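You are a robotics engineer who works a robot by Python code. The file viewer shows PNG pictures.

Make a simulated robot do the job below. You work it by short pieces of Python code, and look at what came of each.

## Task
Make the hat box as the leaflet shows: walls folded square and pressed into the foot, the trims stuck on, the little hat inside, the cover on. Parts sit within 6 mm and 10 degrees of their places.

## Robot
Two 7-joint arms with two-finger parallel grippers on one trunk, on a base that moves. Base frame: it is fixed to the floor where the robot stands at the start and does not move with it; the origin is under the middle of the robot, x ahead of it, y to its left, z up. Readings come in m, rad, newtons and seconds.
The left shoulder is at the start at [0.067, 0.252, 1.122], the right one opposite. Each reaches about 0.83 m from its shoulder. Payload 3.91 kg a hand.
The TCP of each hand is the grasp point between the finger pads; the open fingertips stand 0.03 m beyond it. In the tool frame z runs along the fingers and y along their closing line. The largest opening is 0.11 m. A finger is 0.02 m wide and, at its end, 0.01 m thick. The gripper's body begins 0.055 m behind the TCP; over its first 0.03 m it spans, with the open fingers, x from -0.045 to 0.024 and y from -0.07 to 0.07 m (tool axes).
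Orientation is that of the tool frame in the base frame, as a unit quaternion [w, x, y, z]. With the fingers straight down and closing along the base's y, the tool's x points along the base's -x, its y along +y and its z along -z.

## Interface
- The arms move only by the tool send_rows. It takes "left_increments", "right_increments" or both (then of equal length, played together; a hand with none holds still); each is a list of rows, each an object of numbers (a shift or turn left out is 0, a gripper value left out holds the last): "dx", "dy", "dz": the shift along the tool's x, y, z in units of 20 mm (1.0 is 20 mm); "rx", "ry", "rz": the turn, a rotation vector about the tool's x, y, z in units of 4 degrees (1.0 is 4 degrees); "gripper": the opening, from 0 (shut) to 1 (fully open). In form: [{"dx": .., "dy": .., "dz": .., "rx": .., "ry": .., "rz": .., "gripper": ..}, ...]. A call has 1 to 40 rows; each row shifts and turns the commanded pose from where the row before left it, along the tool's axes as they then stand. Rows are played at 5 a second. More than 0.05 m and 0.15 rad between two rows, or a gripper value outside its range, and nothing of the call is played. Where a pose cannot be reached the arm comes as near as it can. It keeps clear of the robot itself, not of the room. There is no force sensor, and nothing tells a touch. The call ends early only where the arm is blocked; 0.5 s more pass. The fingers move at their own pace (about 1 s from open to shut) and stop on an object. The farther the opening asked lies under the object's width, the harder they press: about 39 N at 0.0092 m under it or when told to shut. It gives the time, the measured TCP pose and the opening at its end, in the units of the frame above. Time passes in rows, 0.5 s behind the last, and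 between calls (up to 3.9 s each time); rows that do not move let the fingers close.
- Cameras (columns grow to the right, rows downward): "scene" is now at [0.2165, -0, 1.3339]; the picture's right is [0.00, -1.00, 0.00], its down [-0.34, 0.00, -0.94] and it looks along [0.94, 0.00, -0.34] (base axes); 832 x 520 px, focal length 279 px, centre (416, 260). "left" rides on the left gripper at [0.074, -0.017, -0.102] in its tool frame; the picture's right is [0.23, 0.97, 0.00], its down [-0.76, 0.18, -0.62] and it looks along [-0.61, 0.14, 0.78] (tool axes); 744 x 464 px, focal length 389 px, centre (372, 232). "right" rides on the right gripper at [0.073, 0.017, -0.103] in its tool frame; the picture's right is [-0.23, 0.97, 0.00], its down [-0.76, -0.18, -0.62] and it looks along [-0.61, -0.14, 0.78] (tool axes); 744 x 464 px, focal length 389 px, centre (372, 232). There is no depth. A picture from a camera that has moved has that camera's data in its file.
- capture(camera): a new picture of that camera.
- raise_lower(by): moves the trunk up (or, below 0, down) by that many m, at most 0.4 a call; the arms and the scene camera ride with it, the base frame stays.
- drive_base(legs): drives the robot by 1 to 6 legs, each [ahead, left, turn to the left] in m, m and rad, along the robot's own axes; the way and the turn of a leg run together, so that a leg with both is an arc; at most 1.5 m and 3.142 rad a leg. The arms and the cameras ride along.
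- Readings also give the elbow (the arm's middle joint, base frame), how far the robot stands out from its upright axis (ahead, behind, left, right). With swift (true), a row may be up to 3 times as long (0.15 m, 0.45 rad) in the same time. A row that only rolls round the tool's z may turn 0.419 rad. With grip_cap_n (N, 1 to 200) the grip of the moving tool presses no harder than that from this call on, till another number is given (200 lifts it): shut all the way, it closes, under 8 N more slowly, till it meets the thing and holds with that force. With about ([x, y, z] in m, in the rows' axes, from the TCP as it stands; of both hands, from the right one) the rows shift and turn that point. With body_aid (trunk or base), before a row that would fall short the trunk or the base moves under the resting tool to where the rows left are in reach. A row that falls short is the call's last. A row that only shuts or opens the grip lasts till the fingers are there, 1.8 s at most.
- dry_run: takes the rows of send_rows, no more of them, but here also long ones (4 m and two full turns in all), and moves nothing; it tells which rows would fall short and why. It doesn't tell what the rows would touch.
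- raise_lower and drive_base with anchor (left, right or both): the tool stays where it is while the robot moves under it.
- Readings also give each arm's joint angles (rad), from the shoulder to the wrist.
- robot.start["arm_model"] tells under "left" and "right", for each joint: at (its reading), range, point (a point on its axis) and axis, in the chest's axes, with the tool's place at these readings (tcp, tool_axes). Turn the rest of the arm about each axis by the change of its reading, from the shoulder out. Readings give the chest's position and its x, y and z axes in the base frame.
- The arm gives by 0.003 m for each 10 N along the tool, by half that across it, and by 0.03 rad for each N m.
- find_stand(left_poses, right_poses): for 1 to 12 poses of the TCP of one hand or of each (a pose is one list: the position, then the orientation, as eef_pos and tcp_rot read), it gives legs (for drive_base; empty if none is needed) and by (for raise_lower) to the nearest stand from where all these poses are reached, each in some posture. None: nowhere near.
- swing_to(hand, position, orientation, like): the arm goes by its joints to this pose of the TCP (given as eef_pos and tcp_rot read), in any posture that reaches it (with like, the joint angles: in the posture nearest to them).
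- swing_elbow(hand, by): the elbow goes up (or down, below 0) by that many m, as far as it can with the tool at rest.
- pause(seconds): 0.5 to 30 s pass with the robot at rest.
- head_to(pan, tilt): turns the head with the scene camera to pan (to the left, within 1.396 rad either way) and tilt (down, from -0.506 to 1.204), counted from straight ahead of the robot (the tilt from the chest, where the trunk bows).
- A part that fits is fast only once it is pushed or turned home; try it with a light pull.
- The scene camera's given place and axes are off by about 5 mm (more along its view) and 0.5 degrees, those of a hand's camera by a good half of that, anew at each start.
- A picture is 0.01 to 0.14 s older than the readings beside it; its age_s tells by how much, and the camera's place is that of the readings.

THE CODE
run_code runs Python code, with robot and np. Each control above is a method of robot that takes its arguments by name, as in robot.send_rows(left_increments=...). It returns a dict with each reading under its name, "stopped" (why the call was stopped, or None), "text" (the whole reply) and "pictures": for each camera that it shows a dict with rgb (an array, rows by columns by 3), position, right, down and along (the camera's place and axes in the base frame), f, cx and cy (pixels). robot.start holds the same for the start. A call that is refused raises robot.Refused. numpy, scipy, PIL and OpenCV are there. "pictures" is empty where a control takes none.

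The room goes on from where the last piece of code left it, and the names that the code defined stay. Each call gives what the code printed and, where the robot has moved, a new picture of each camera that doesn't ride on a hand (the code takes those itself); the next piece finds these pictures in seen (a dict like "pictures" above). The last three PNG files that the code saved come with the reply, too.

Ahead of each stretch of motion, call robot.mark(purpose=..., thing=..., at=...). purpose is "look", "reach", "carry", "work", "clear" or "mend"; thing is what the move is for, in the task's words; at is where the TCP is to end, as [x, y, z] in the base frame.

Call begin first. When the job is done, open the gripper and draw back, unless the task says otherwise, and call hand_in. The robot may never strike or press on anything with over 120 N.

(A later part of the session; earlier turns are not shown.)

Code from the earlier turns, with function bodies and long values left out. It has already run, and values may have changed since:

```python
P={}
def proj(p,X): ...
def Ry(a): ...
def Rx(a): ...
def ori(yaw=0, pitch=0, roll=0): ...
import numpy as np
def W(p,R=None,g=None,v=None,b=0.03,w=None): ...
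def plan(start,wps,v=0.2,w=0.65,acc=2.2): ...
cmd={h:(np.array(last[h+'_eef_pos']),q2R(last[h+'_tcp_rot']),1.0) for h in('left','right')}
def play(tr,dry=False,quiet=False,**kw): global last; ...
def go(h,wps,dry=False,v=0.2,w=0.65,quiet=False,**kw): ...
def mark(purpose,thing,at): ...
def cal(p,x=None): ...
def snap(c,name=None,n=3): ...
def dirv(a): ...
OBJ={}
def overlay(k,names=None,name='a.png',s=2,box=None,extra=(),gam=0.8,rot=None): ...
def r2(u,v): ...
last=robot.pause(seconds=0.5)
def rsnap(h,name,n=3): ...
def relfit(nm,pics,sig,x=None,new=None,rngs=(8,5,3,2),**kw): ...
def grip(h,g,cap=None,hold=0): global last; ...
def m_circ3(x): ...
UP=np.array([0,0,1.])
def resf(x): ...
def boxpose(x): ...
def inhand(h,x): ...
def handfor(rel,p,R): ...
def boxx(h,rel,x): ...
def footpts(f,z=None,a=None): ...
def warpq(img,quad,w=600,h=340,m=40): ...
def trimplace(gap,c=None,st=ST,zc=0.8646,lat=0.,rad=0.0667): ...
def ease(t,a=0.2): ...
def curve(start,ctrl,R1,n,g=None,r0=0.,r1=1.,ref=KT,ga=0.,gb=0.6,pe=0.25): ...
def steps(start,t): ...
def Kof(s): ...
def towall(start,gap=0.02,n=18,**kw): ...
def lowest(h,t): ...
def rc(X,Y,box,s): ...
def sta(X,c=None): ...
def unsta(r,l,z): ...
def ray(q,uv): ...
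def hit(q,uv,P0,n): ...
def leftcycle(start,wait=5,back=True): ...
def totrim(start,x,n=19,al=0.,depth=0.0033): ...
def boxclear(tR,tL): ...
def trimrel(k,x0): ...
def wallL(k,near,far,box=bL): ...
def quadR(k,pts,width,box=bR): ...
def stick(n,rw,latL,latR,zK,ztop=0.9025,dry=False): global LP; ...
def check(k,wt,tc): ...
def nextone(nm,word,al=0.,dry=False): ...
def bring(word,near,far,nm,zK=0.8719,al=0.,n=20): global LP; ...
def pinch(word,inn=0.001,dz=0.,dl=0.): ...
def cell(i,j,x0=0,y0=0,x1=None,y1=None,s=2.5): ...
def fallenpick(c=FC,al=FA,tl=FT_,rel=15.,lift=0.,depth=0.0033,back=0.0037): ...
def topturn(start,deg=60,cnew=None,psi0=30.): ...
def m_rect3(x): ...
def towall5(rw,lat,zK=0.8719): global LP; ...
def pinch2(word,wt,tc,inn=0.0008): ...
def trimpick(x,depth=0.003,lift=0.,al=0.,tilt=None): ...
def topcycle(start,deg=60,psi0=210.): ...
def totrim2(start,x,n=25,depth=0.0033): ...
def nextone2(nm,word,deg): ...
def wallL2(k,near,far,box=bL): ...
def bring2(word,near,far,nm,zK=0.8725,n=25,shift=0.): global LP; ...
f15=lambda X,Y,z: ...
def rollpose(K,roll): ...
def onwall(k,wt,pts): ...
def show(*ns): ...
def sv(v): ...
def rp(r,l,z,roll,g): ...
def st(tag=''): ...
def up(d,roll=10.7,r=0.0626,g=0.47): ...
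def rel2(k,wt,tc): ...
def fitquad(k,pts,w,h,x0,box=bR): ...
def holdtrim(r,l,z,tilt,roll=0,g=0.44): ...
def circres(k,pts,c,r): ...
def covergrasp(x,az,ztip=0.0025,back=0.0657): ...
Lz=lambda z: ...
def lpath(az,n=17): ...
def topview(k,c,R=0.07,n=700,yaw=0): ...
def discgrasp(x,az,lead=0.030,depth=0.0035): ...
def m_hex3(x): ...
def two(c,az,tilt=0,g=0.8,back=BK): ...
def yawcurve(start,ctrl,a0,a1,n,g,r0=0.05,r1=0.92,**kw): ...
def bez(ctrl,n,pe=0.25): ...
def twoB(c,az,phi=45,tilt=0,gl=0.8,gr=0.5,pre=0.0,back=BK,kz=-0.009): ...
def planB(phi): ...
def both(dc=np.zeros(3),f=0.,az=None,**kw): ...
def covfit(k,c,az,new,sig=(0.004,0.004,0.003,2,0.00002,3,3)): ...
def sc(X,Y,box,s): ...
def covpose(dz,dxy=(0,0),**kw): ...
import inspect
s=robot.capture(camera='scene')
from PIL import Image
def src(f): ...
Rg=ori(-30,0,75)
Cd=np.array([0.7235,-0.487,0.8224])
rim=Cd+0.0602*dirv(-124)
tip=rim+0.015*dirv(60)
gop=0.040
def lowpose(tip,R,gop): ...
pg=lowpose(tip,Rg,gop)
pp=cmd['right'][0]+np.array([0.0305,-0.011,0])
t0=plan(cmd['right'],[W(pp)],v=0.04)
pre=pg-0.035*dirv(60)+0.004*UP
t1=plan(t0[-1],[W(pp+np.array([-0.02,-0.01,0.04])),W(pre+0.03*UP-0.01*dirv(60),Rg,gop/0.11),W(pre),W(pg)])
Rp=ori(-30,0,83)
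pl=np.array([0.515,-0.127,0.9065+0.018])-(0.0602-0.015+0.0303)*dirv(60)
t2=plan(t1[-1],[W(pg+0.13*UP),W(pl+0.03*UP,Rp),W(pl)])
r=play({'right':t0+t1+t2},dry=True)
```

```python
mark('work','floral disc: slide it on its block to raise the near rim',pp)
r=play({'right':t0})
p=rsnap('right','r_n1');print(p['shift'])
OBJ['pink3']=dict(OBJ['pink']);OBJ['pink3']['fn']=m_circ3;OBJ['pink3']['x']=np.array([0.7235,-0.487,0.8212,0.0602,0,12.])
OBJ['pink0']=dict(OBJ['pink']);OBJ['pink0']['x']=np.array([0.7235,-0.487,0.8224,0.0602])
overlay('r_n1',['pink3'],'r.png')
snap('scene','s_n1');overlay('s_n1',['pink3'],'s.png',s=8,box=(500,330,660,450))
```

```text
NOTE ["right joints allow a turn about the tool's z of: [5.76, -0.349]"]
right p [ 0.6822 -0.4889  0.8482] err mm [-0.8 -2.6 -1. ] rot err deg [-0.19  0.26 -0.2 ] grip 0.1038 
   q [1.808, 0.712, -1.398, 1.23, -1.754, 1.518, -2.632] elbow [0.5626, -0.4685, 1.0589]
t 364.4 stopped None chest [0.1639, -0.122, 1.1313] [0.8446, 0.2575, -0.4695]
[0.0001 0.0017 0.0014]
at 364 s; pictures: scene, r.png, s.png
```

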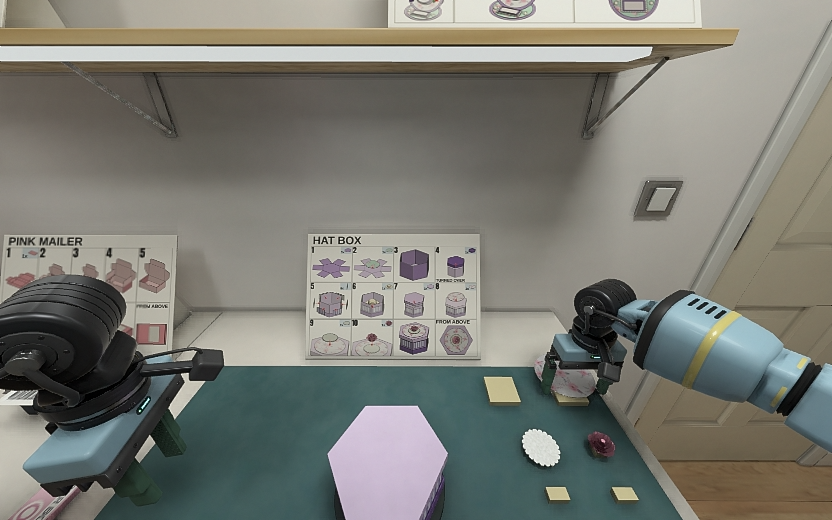

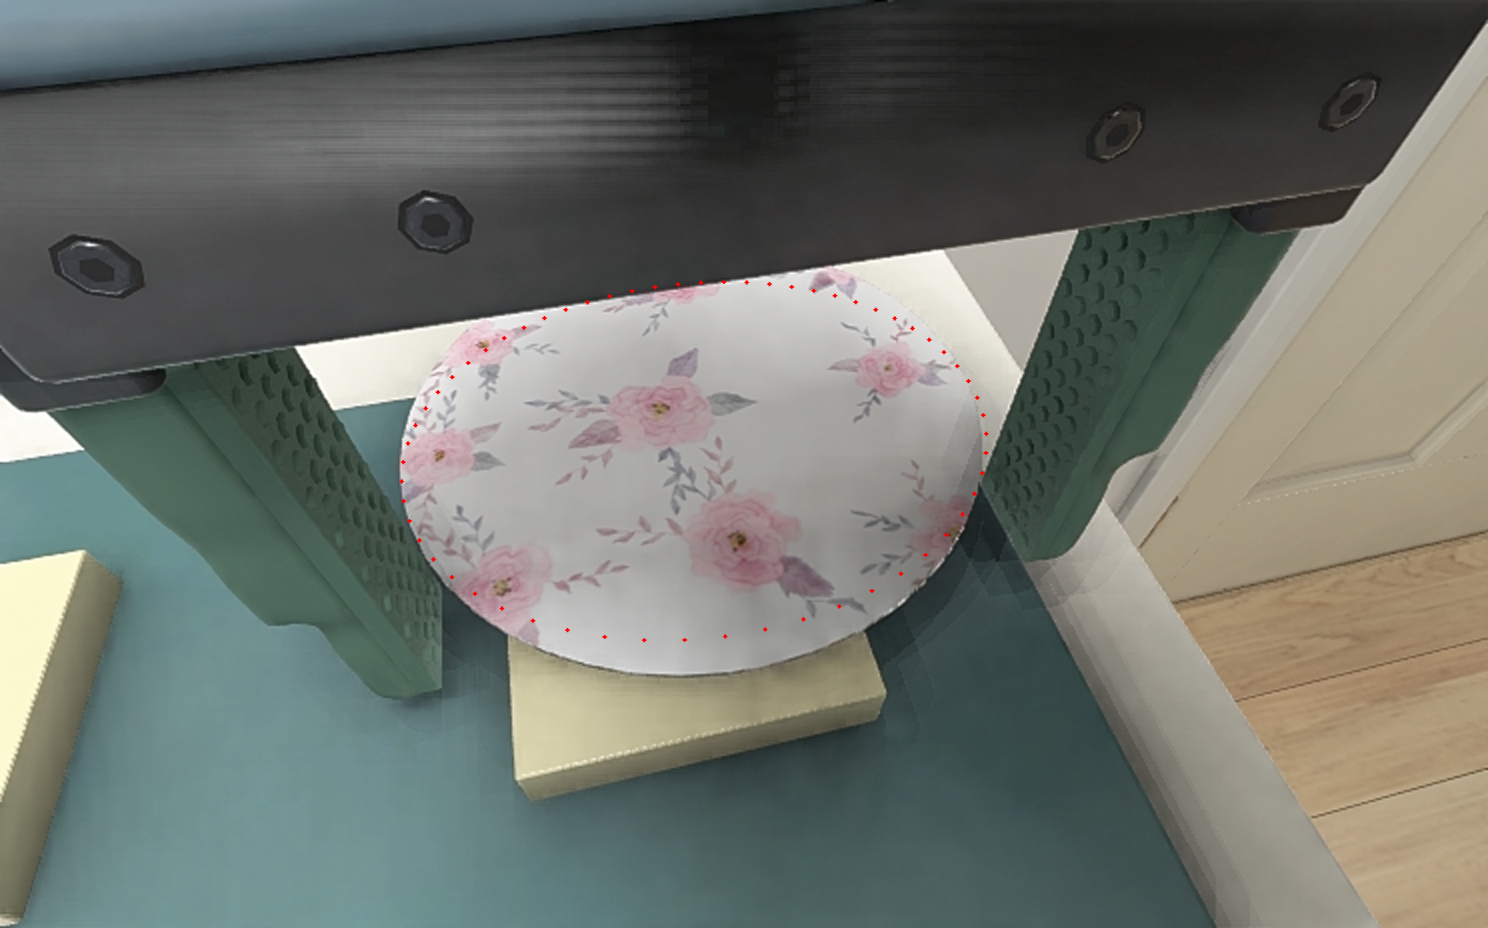

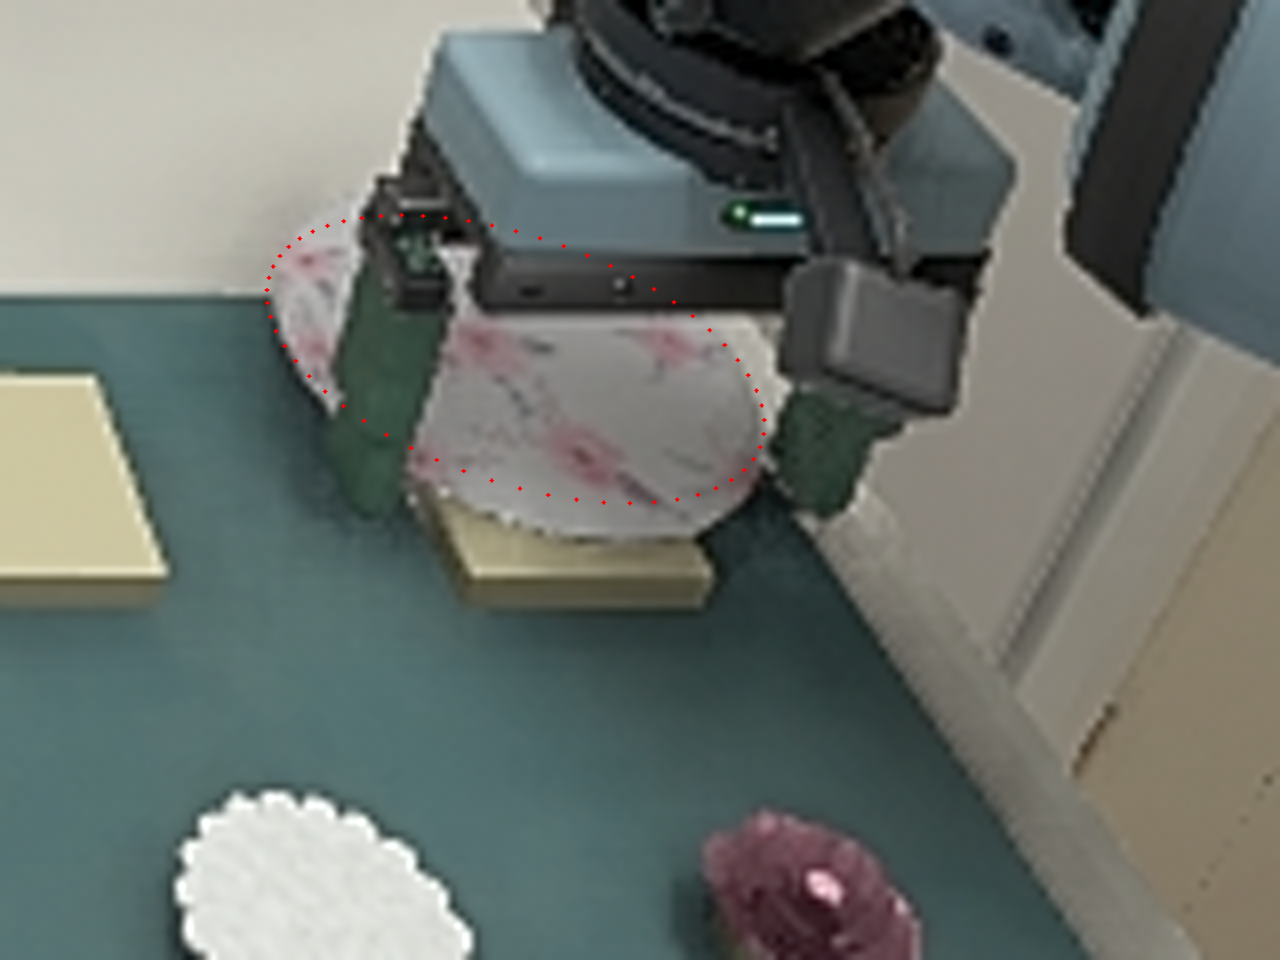

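```python
x=relfit('pink3',['r_n1'],[0.02,0.02,0.003,1e-5,5,10],x=[0.7235,-0.487,0.8224,0.0602,0,0],new='pink3');print(x)
x=relfit('pink0',['r_n1'],[0.02,0.02,0.003,1e-5],x=[0.7235,-0.487,0.8224,0.0602],new='pink0');print(x)
q=cal(P['r_n1'])
for uv in[(517,780),(885,695),(508,640),(864,634),(83,550)]:
    print(uv,hit(q,r2(*uv),np.array([0,0,0.8213]),UP))
for uv in[(534,799),(878,719),(120,578),(0,462),(398,399),(1225,928),(1010,540),(1375,928),(1180,600)]:
    print(uv,hit(q,r2(*uv),np.array([0,0,0.8105]),UP))
overlay('r_n1',['pink0'],'r.png')
```

```text
pink3 [ 0.723  -0.4863  0.8196  0.0602  2.4511  4.288 ] r_n1:27/0.24
[ 0.723  -0.4863  0.8196  0.0602  2.4511  4.288 ]
pink0 [ 0.7235 -0.4871  0.8229  0.0602] r_n1:23/0.41
[ 0.7235 -0.4871  0.8229  0.0602]
(517, 780) [ 0.6549 -0.4458  0.8213]
(885, 695) [ 0.6546 -0.505   0.8213]
(508, 640) [ 0.6788 -0.4456  0.8213]
(864, 634) [ 0.6657 -0.5052  0.8213]
(83, 550) [ 0.7154 -0.37    0.8213]
(534, 799) [ 0.655  -0.4461  0.8105]
(878, 719) [ 0.6545 -0.5054  0.8105]
(120, 578) [ 0.7157 -0.37    0.8105]
(0, 462) [ 0.7536 -0.3371  0.8105]
(398, 399) [ 0.7531 -0.4213  0.8105]
(1225, 928) [ 0.6125 -0.5451  0.8105]
(1010, 540) [ 0.6834 -0.5442  0.8105]
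(1375, 928) [ 0.6073 -0.5669  0.8105]
(1180, 600) [ 0.6631 -0.5701  0.8105]
at 364 s; pictures: r.png
```

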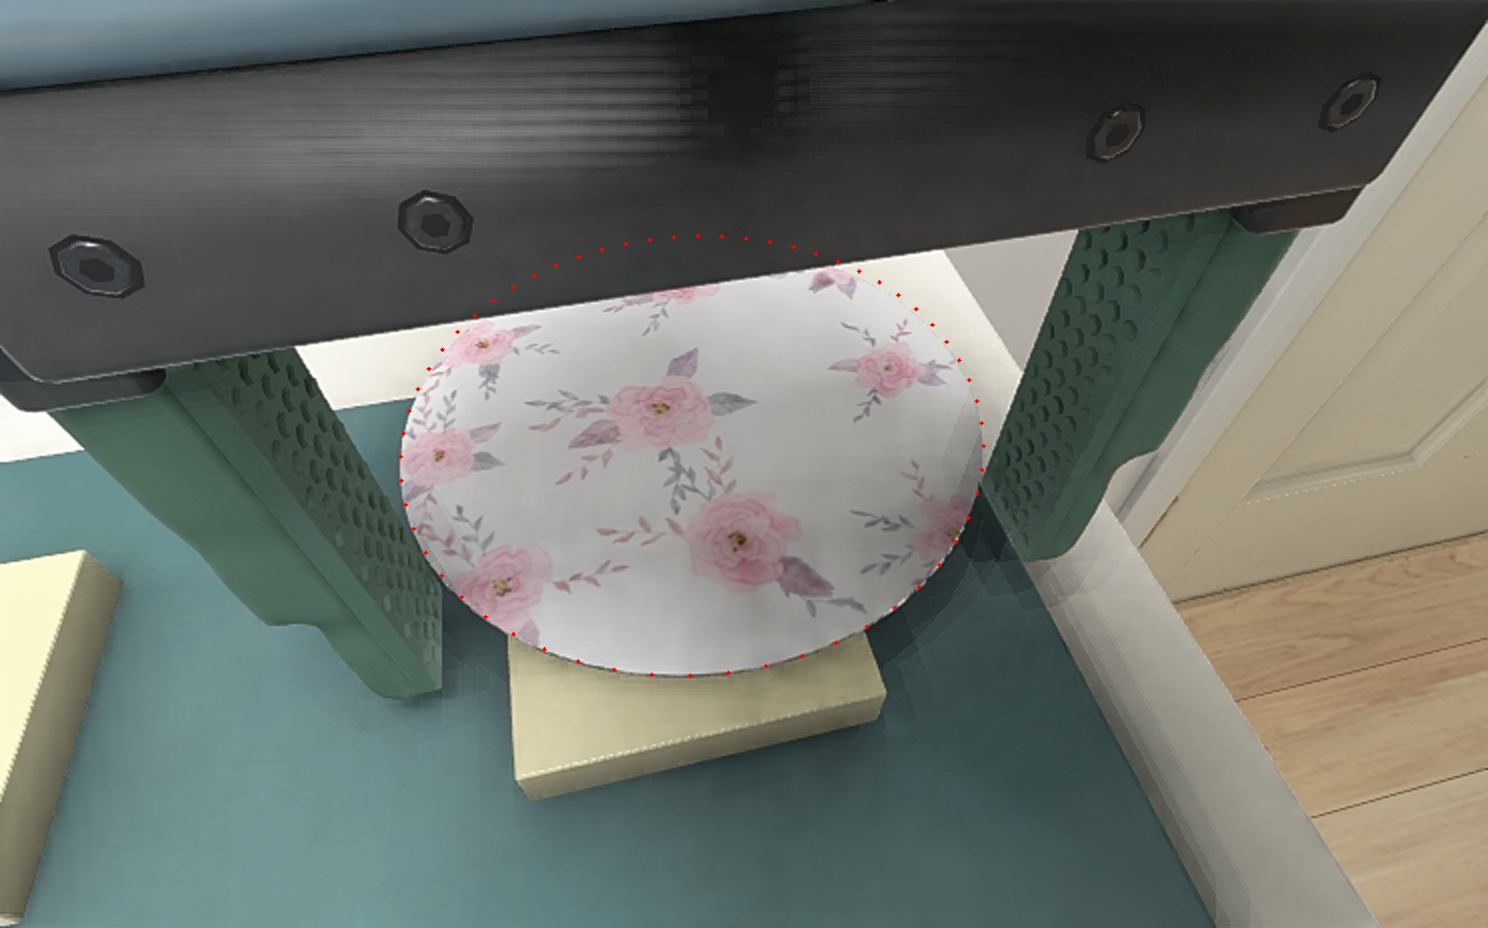

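```python
def gcloud(g):
    op=g*0.11;X=[]
    for s in(-1,1):
        for zz,th in[(0.0303,0.010),(0.02,0.012),(0.01,0.014),(0.001,0.016),(-0.02,0.018),(-0.05,0.022)]:
            for xx in(-0.01,0,0.01):
                for yy in(op/2,op/2+th): X.append([xx,s*yy,zz])
    B=[[xx,yy,zz] for xx in(-0.045,0,0.024) for yy in(-max(0.057,op/2+0.018),0,max(0.057,op/2+0.018)) for zz in(-0.051,-0.085)]
    C=[[0.073+a,0.017+b,-0.103+c] for a in(-0.02,0.025) for b in(-0.025,0.025) for c in(-0.025,0.02)]
    return np.array(X),np.array(B+C)
Rt=Ry(12.);Ct=np.array([0.7235,-0.487,0.8205])
def d_disc(X,C=Ct,R=Rt,r=0.0602):
    L=(X-C)@R;rr=np.maximum(np.hypot(L[:,0],L[:,1])-r,0);return np.hypot(rr,L[:,2]).min()
def d_table(X):
    return np.hypot(np.maximum(-0.571-X[:,1],0),np.maximum(X[:,2]-0.8105,0)).min()
def d_rose(X): return (np.linalg.norm(X-np.array([0.571,-0.479,0.828]),axis=1)-0.022).min()
def chk(tr):
    for p,R,g in tr:
        F,B=gcloud(g);F=p+F@R.T;B=p+B@R.T
        print(p.round(4),'disc %.1f table F %.1f B %.1f rose %.0f'%(1e3*d_disc(F),1e3*d_table(F),1e3*d_table(B),1e3*d_rose(np.r_[F,B])))
Rg=ori(-30,0,75);gop=0.040
rim=Cd+0.0602*dirv(-124);tip=rim+0.015*dirv(60);tip[2]=0.8105+0.0015+0.0097
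pg=lowpose(tip,Rg,gop);pre=pg-0.032*dirv(60)+0.006*UP
ref=np.array([0,0,0.0303]);K0=cmd['right'][0]+cmd['right'][1]@ref;K1=pre+Rg@ref
t1=curve(cmd['right'],[K0+[-0.022,0,0.045],K1+[-0.005,-0.01,0.075],K1],Rg,14,g=gop/0.11,r0=0.12,r1=0.92,ref=ref,ga=0.25,gb=0.8)
chk(t1);print(steps(cmd['right'],t1));play({'right':t1},dry=True);
```

```text
[ 0.6815 -0.4864  0.8524] disc 5.1 table F 11.6 B 92.9 rose 87
[ 0.6788 -0.4876  0.859 ] disc 3.0 table F 17.7 B 98.9 rose 85
[ 0.675  -0.493   0.8691] disc 10.8 table F 22.8 B 102.7 rose 84
[ 0.6714 -0.5024  0.8804] disc 18.2 table F 26.8 B 103.9 rose 85
[ 0.669  -0.5134  0.8901] disc 24.5 table F 31.3 B 105.0 rose 88
[ 0.6676 -0.5251  0.8977] disc 30.7 table F 35.6 B 105.4 rose 90
[ 0.6669 -0.5369  0.9026] disc 35.8 table F 39.1 B 104.1 rose 93
[ 0.6669 -0.5482  0.9042] disc 39.2 table F 41.3 B 99.8 rose 96
[ 0.6672 -0.5581  0.9021] disc 39.2 table F 41.4 B 92.5 rose 99
[ 0.6677 -0.566   0.8956] disc 36.6 table F 38.8 B 81.6 rose 101
[ 0.6683 -0.5713  0.8842] disc 30.5 table F 32.8 B 67.1 rose 101
[ 0.6685 -0.5733  0.8703] disc 23.2 table F 22.0 B 52.5 rose 101
[ 0.6689 -0.5731  0.8599] disc 18.8 table F 12.6 B 46.1 rose 100
[ 0.6693 -0.5725  0.8549] disc 17.4 table F 7.5 B 45.0 rose 100
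(np.float64(0.0151), 0.141)
14 rows; dry: every row is in reach
at 364 s; pictures: scene
```

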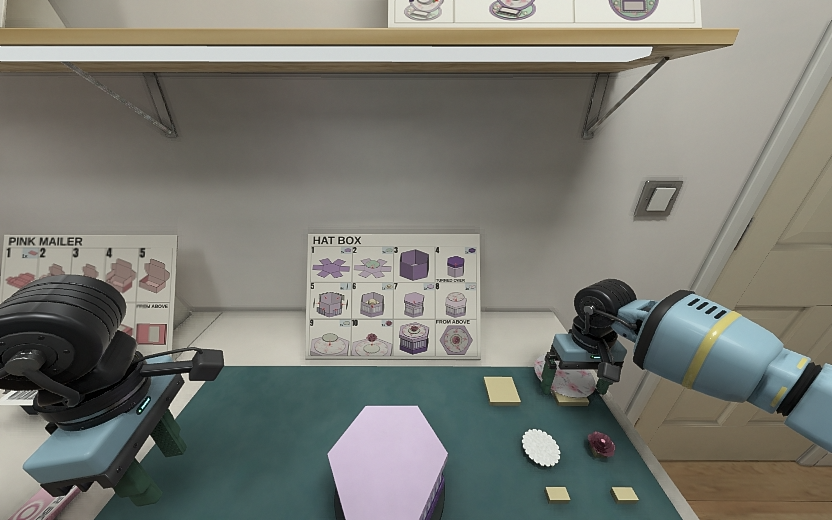

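```python
t1=curve(cmd['right'],[K0+[-0.035,0,0.035],K1+[-0.005,-0.01,0.07],K1],Rg,14,g=gop/0.11,r0=0.12,r1=0.92,ref=ref,ga=0.25,gb=0.8)
chk(t1[:5]);print(steps(cmd['right'],t1))
mark('reach','floral disc',pg)
r=play({'right':t1})
p=rsnap('right','r_n2');print(p['shift'])
OBJ['pink3']['x']=np.array([0.7235,-0.487,0.8205,0.0602,0,12.])
overlay('r_n2',['pink3'],'r.png')
snap('scene','s_n2');overlay('s_n2',['pink3'],'s.png',s=8,box=(500,330,680,450))
```

```text
[ 0.6806 -0.4864  0.8517] disc 4.5 table F 10.9 B 92.2 rose 86
[ 0.6764 -0.4876  0.8571] disc 4.0 table F 15.7 B 96.9 rose 83
[ 0.6708 -0.493   0.8657] disc 11.3 table F 19.3 B 99.3 rose 80
[ 0.6661 -0.5024  0.8756] disc 18.2 table F 22.1 B 99.2 rose 78
[ 0.6633 -0.5134  0.8846] disc 23.5 table F 25.8 B 99.6 rose 80
(np.float64(0.0145), 0.141)
NOTE ["right joints allow a turn about the tool's z of: [6.283, 0.0]"]
right p [ 0.6705 -0.5758  0.8535] err mm [ 1.3 -3.3 -1.4] rot err deg [-0.02  0.29  0.03] grip 0.0649 
   q [0.997, 0.621, 0.079, 1.037, -1.361, 1.438, -3.009] elbow [0.4642, -0.4978, 0.8998]
t 367.8 stopped None chest [0.164, -0.122, 1.1311] [0.8444, 0.2574, -0.4698]
[-0.0005  0.0032  0.0018]
at 369 s; pictures: scene, r.png, s.png
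```

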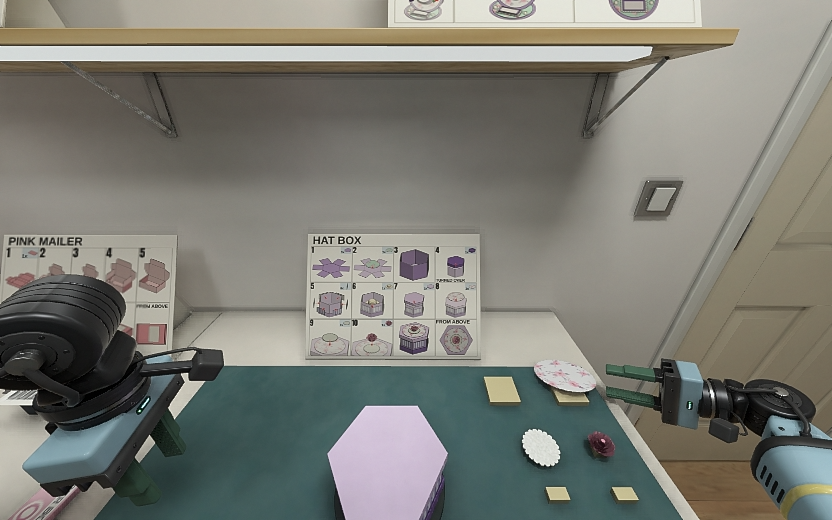

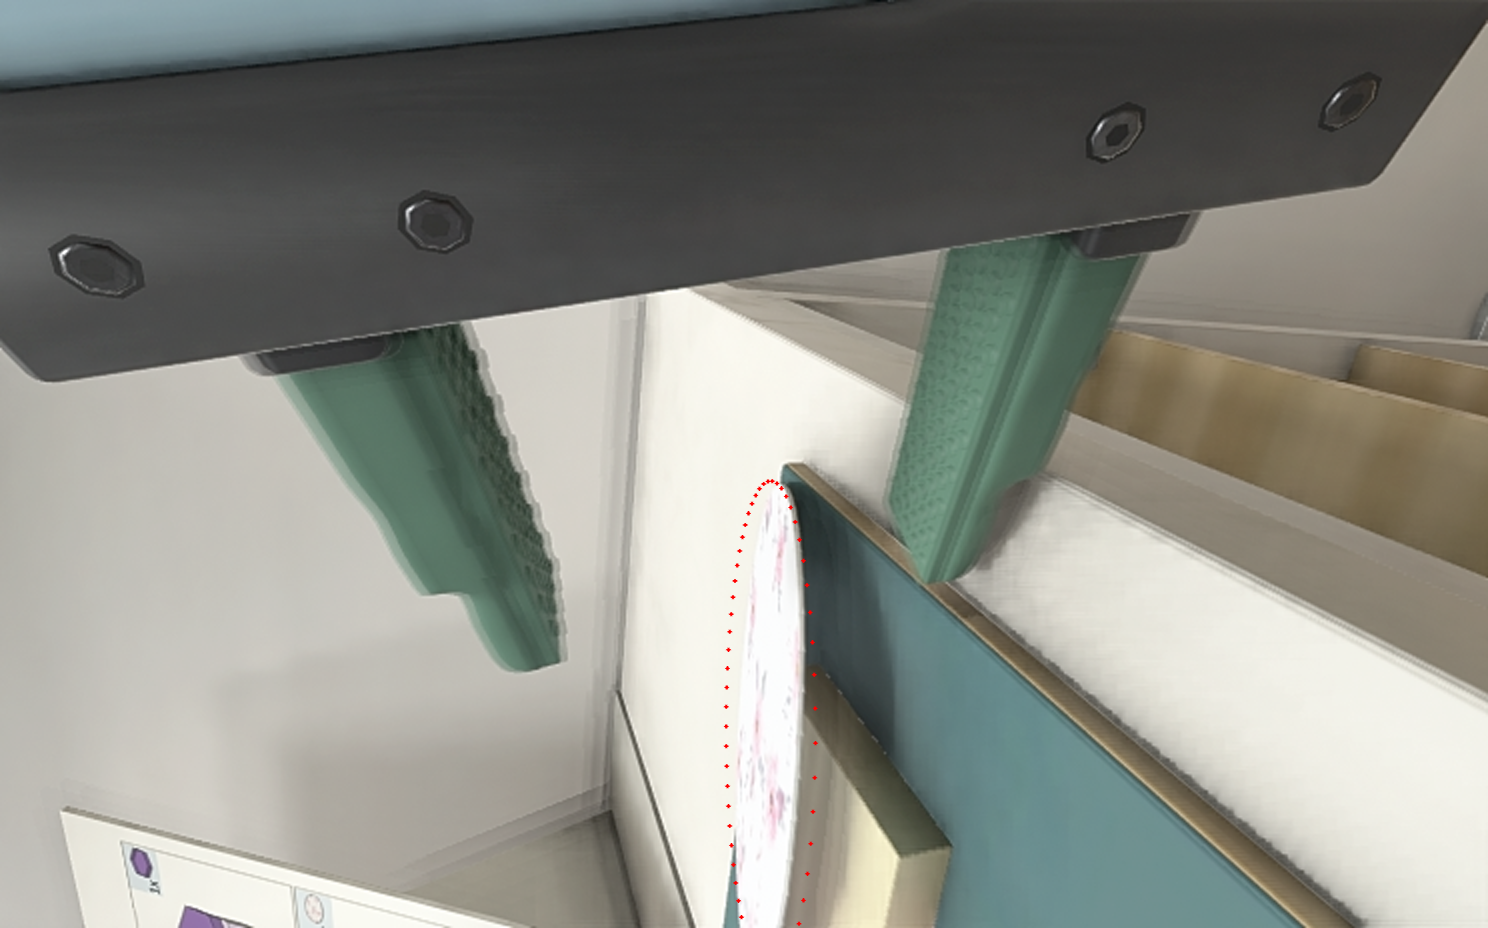

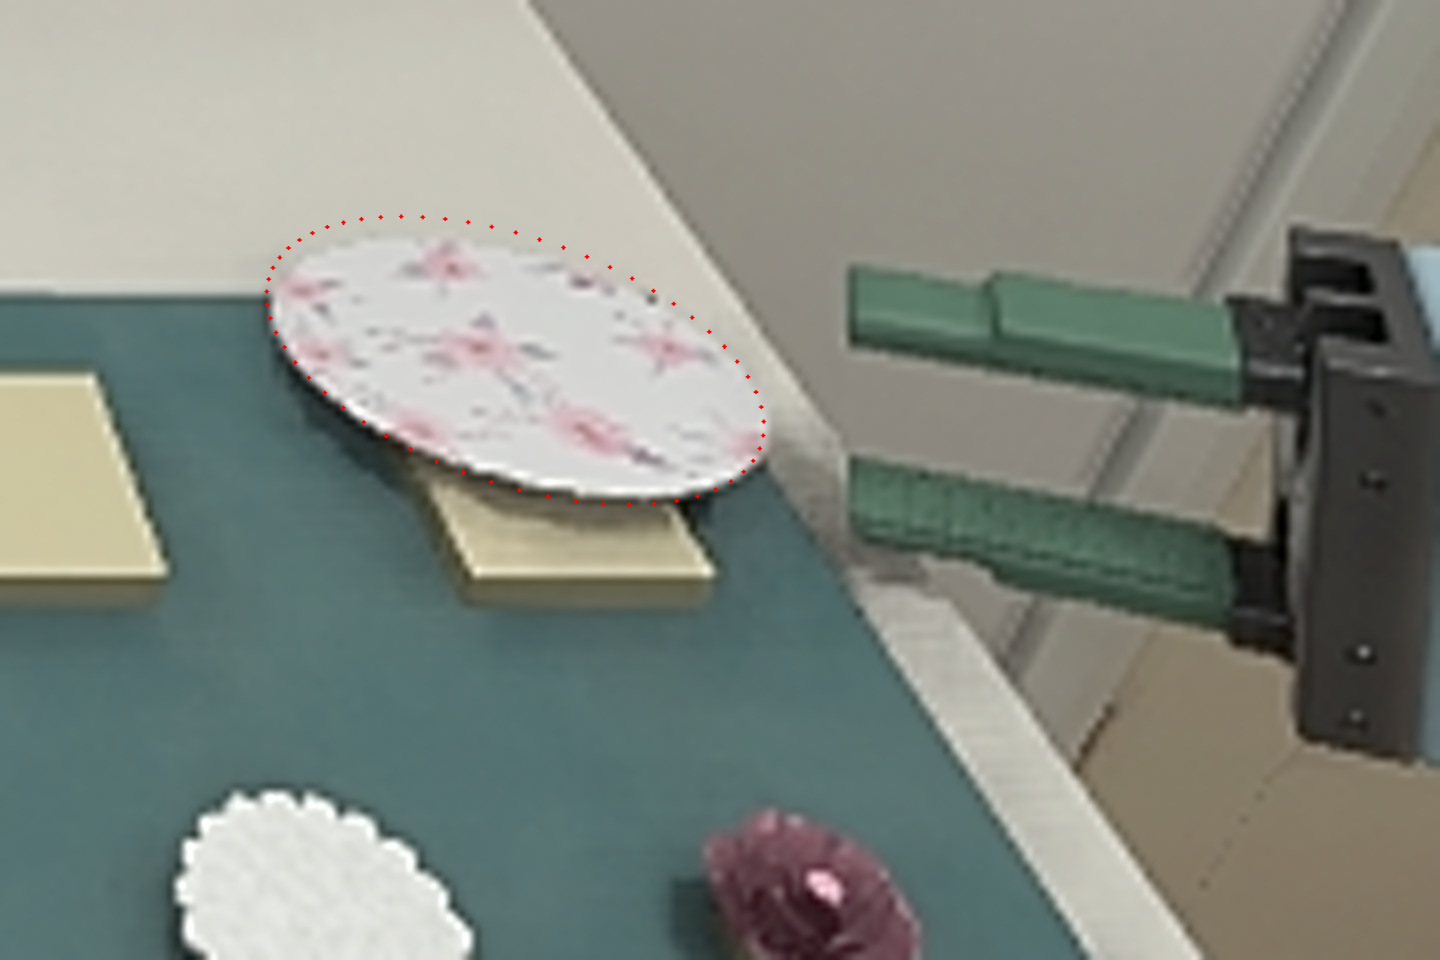

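```python
p=rsnap('right','r_n3');print(p['shift'])
rr=robot.capture(camera='right');print({k:v for k,v in rr.items() if k not in('pictures','text')}, [k for k in rr['pictures']['right']])
snap('scene','s_n3')
x=relfit('pink3',['s_n3'],[0.02,0.02,0.001,1e-5,5,10],x=[0.7235,-0.487,0.8185,0.0602,0,15],new='pinkS');
x=relfit('pink3',['r_n3'],[0.002,0.002,0.002,1e-5,2,3],x=[x[0],x[1],x[2]+0.0019,0.0602,x[4],x[5]],new='pink3',rngs=(4,3,2))
q=cal(P['r_n3'])
blk=np.array([[a,b,c] for a in(0.6548,0.715) for b in(-0.4457,-0.505) for c in(0.8105,0.8213)])
mat=np.array([[a,-0.5445,0.8105] for a in np.arange(0.6,0.755,0.01)]+[[0.753,-0.5445,0.8105]])
F,B=gcloud(cmd['right'][2]);F=cmd['right'][0]+F@cmd['right'][1].T
overlay('r_n3',['pink3'],'r.png',s=4,box=(200,20,560,300),extra=[blk,mat,F],gam=1.5)
overlay('s_n3',['pinkS'],'s.png',s=8,box=(500,330,680,450))
```

```text
[-0.0007  0.0015  0.0003]
{'stopped': None, 'taken': ''} ['position', 'right', 'down', 'along', 'f', 'cx', 'cy', 'age_s', 'rgb']
pinkS [ 0.7172 -0.4912  0.8185  0.0602 -2.4886 22.193 ] s_n3:45/0.41
pink3 [ 0.7179 -0.4914  0.8218  0.0602 -0.0399 25.4513] r_n3:17/0.46
at 369 s; pictures: r.png, s.png
```

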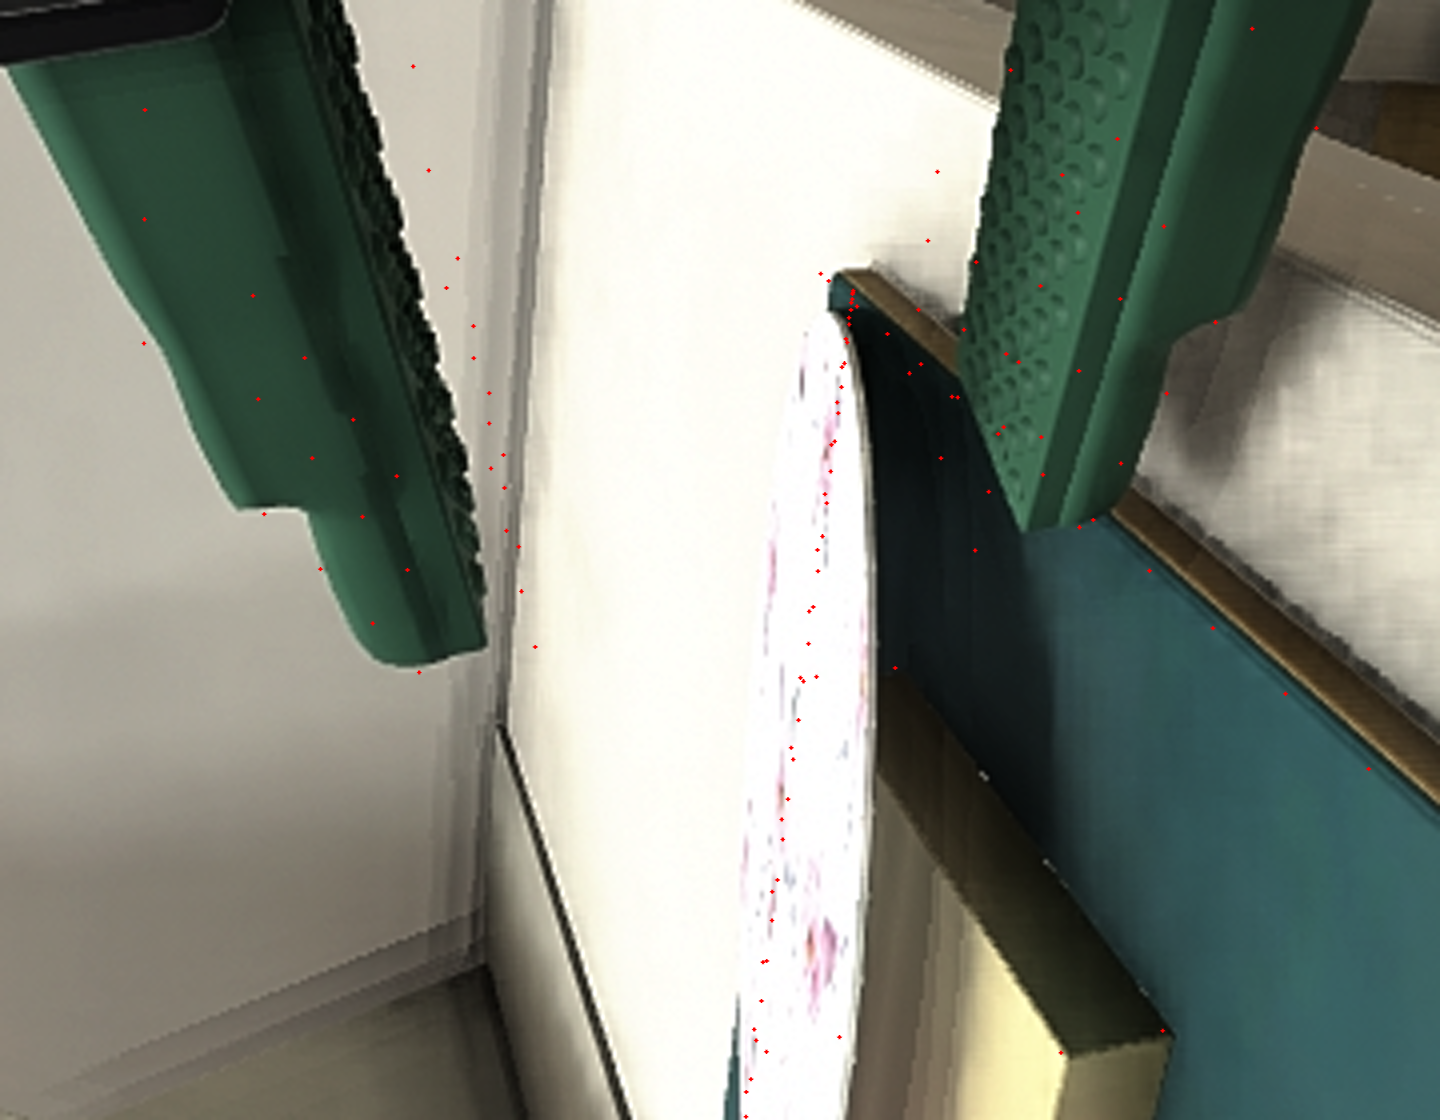

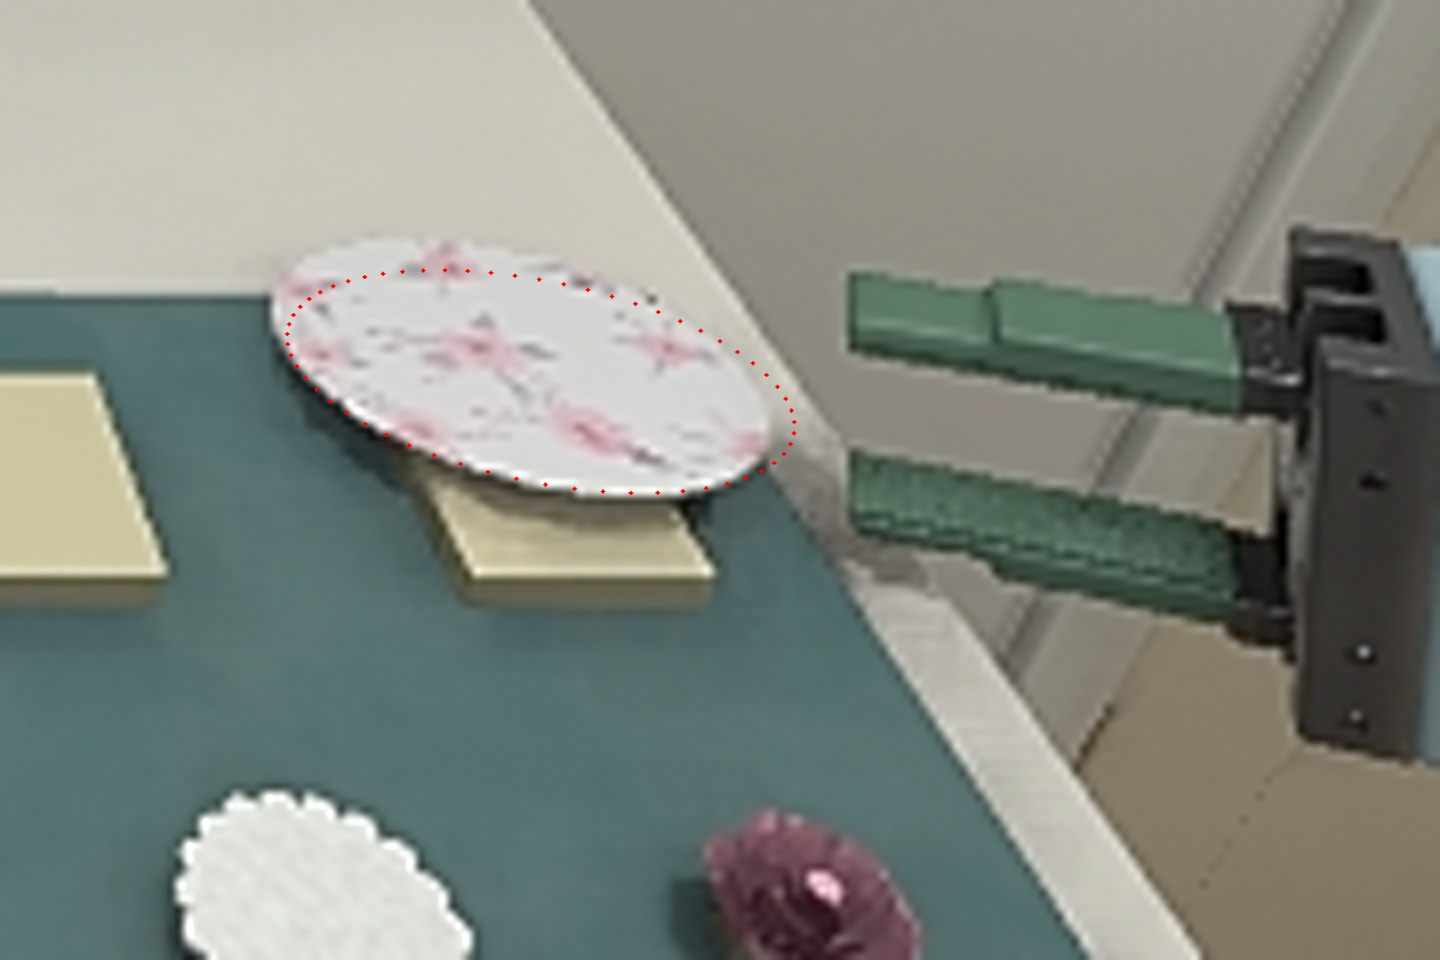

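```python
from scipy.optimize import least_squares
def unv(uv,s,box,rot):
    u,v=uv;Wd=(box[2]-box[0])*s;H=(box[3]-box[1])*s
    if rot:u,v=Wd-1-u,H-1-v
    return np.array([(u+0.5)/s-0.5+box[0],(v+0.5)/s-0.5+box[1]])
ps=[unv(a,8,(500,330,680,450),False) for a in[(271,305),(400,238),(560,268),(700,332),(770,430),(700,486),(620,493),(450,460),(330,385)]]
pr=[unv(a,4,(200,20,560,300),True) for a in[(828,310),(852,370),(868,500),(870,650),(863,850),(842,1100),(738,1010),(738,1100)]]
qs=cal(P['s_n3']);qr=cal(P['r_n3'])
def circ(x,n=1440):
    A=np.radians(np.arange(n)*360/n);R=Rx(x[4])@Ry(x[5]);return np.array(x[:3])+(x[3]*np.c_[np.cos(A),np.sin(A),0*A])@R.T
def dpoly(U,p):
    a=U;b=np.roll(U,-1,0);d=b-a;t=np.clip(((p-a)*d).sum(1)/((d*d).sum(1)+1e-12),0,1);e=p-(a+t[:,None]*d);i=np.argmin((e*e).sum(1))
    return (d[i,0]*e[i,1]-d[i,1]*e[i,0])/np.linalg.norm(d[i])
def res(y):
    x=[y[0],y[1],y[2],0.0602,y[3],y[4]];X=circ(x)
    Us=proj(qs,X+[0,0,-0.0019]);Ur=proj(qr,X)
    return np.r_[[dpoly(Us,a) for a in ps],[dpoly(Ur,a) for a in pr],y[3]/3]
o=least_squares(res,[0.7235,-0.487,0.8205,0,13.4],x_scale=[1e-3,1e-3,1e-3,1,1],diff_step=None);print(o.x,o.fun.round(2))
y=o.x;OBJ['pink3']['x']=np.array([y[0],y[1],y[2],0.0602,y[3],y[4]])
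X=circ(OBJ['pink3']['x'],360)
for a in(-140,-135,-130,-125,-120,-115,-110,0):print(a,X[a].round(4),'gap',round(1e3*(X[a][2]-0.001-0.8105),1))
overlay('r_n3',['pink3'],'r.png',s=4,box=(200,20,560,300),extra=[blk],gam=1.5)
print(robot.dry_run(right_increments=[dict()])['text'])
```

```text
[ 0.7218 -0.4873  0.8205  0.4139 16.4292] [-0.44  0.11 -0.19  0.35  0.34 -0.72 -0.69 -0.31 -1.34 -0.54 -0.24  0.45  0.11 -0.15  0.25 -0.47  0.11  0.14]
-140 [ 0.6775 -0.5261  0.8333] gap 21.8
-135 [ 0.6809 -0.53    0.8322] gap 20.7
-130 [ 0.6846 -0.5335  0.8311] gap 19.6
-125 [ 0.6886 -0.5367  0.8299] gap 18.4
-120 [ 0.6929 -0.5395  0.8286] gap 17.1
-115 [ 0.6974 -0.5419  0.8273] gap 15.8
-110 [ 0.702  -0.5439  0.8259] gap 14.4
0 [ 0.7795 -0.4872  0.8035] gap -8.0
every row is in reach
at 369 s; pictures: scene, r.png
```

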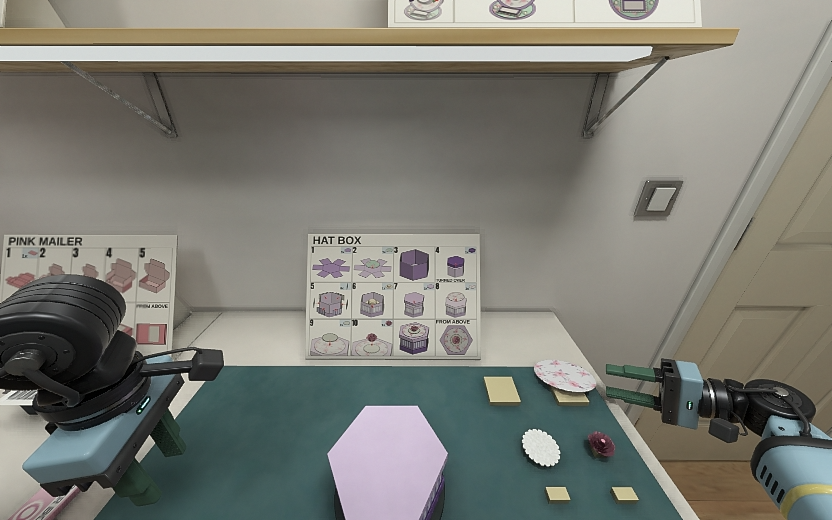

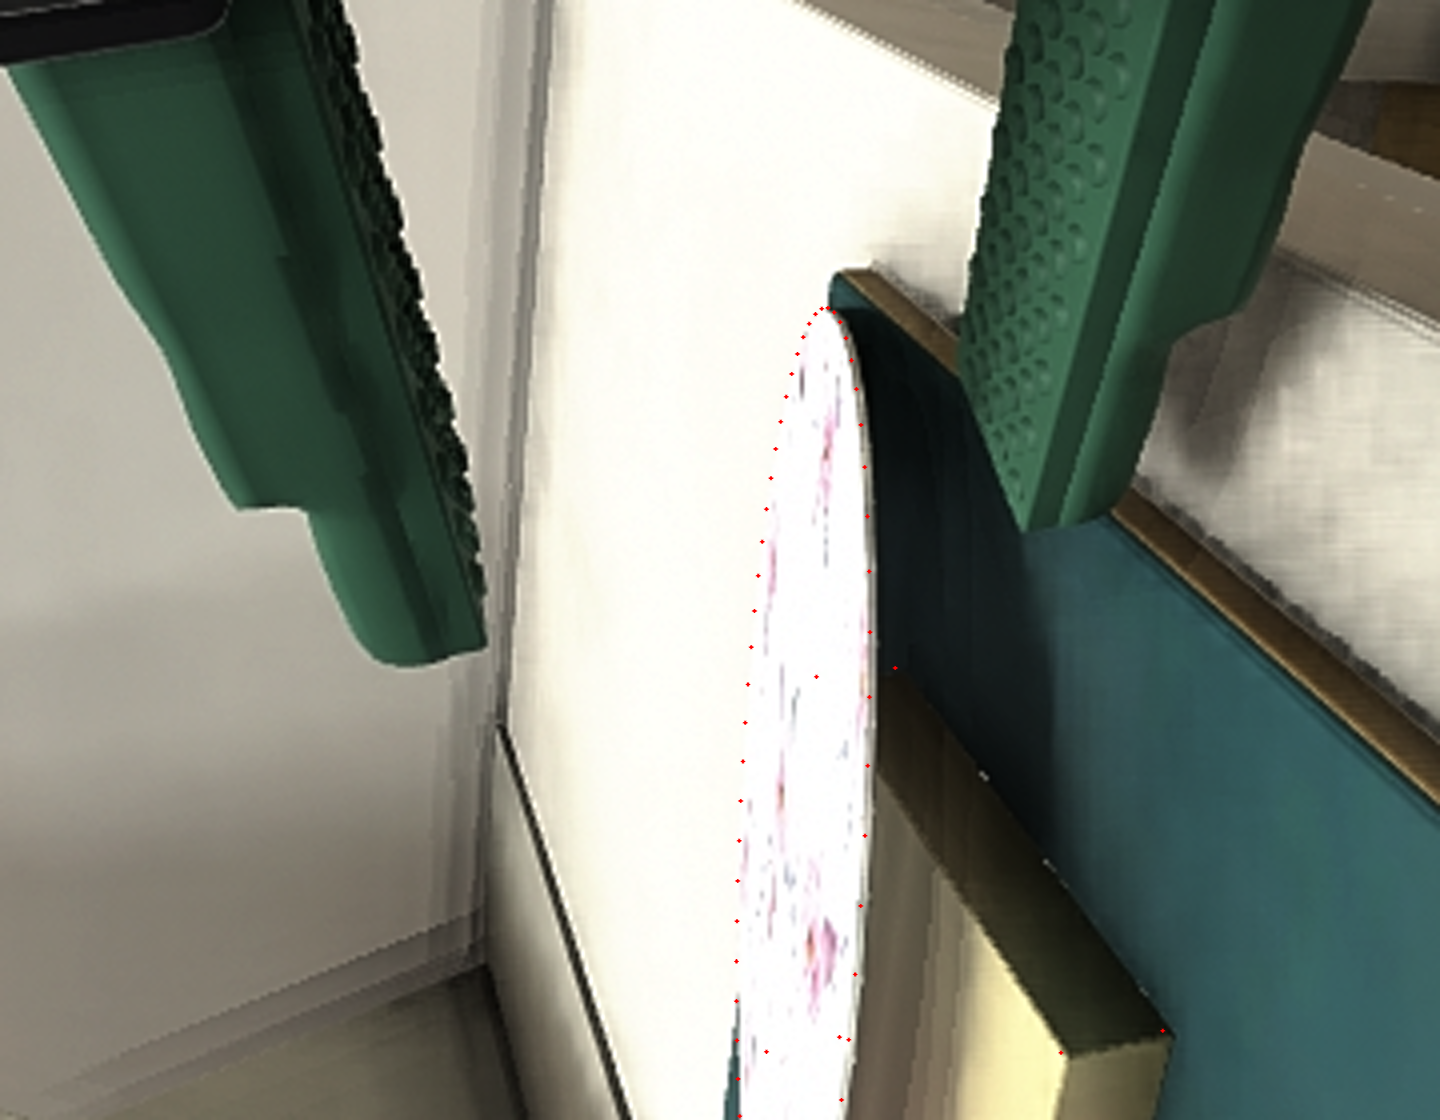

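```python
tip=X[-122]+0.014*dirv(60);tip[2]=0.8222
pg=lowpose(tip,Rg,gop);print(pg,cmd['right'][0])
t2=plan(cmd['right'],[W(pg-0.016*dirv(60),b=0.008),W(pg)],v=0.04)
r=play({'right':t2},dry=True)
if 'every row is in reach' in r['text']:
    mark('reach','floral disc',pg)
    r=play({'right':t2},grip_cap_n=20)
    p=rsnap('right','r_n4');print(p['shift'])
    F,B=gcloud(cmd['right'][2]);F=cmd['right'][0]+F@cmd['right'][1].T
    overlay('r_n4',['pink3'],'r.png',s=4,box=(200,20,560,300),extra=[blk],gam=1.5)
    snap('scene','s_n4');overlay('s_n4',[],'s.png',s=8,box=(500,330,680,450))
```

```text
[ 0.6861 -0.5472  0.8494] [ 0.6693 -0.5725  0.8549]
7 rows; dry: every row is in reach
NOTE ["right joints allow a turn about the tool's z of: [6.109, 0.0]"]
right p [ 0.6872 -0.5492  0.8477] err mm [ 1.  -2.  -1.7] rot err deg [-0.02  0.29  0.03] grip 0.0398 
   q [1.031, 0.55, 0.089, 1.023, -1.442, 1.426, -3.0] elbow [0.4698, -0.4767, 0.8963]
t 370.8 stopped None chest [0.1639, -0.122, 1.1313] [0.8446, 0.2575, -0.4694]
[-0.0003  0.0021  0.0008]
at 371 s; pictures: scene, r.png, s.png
```

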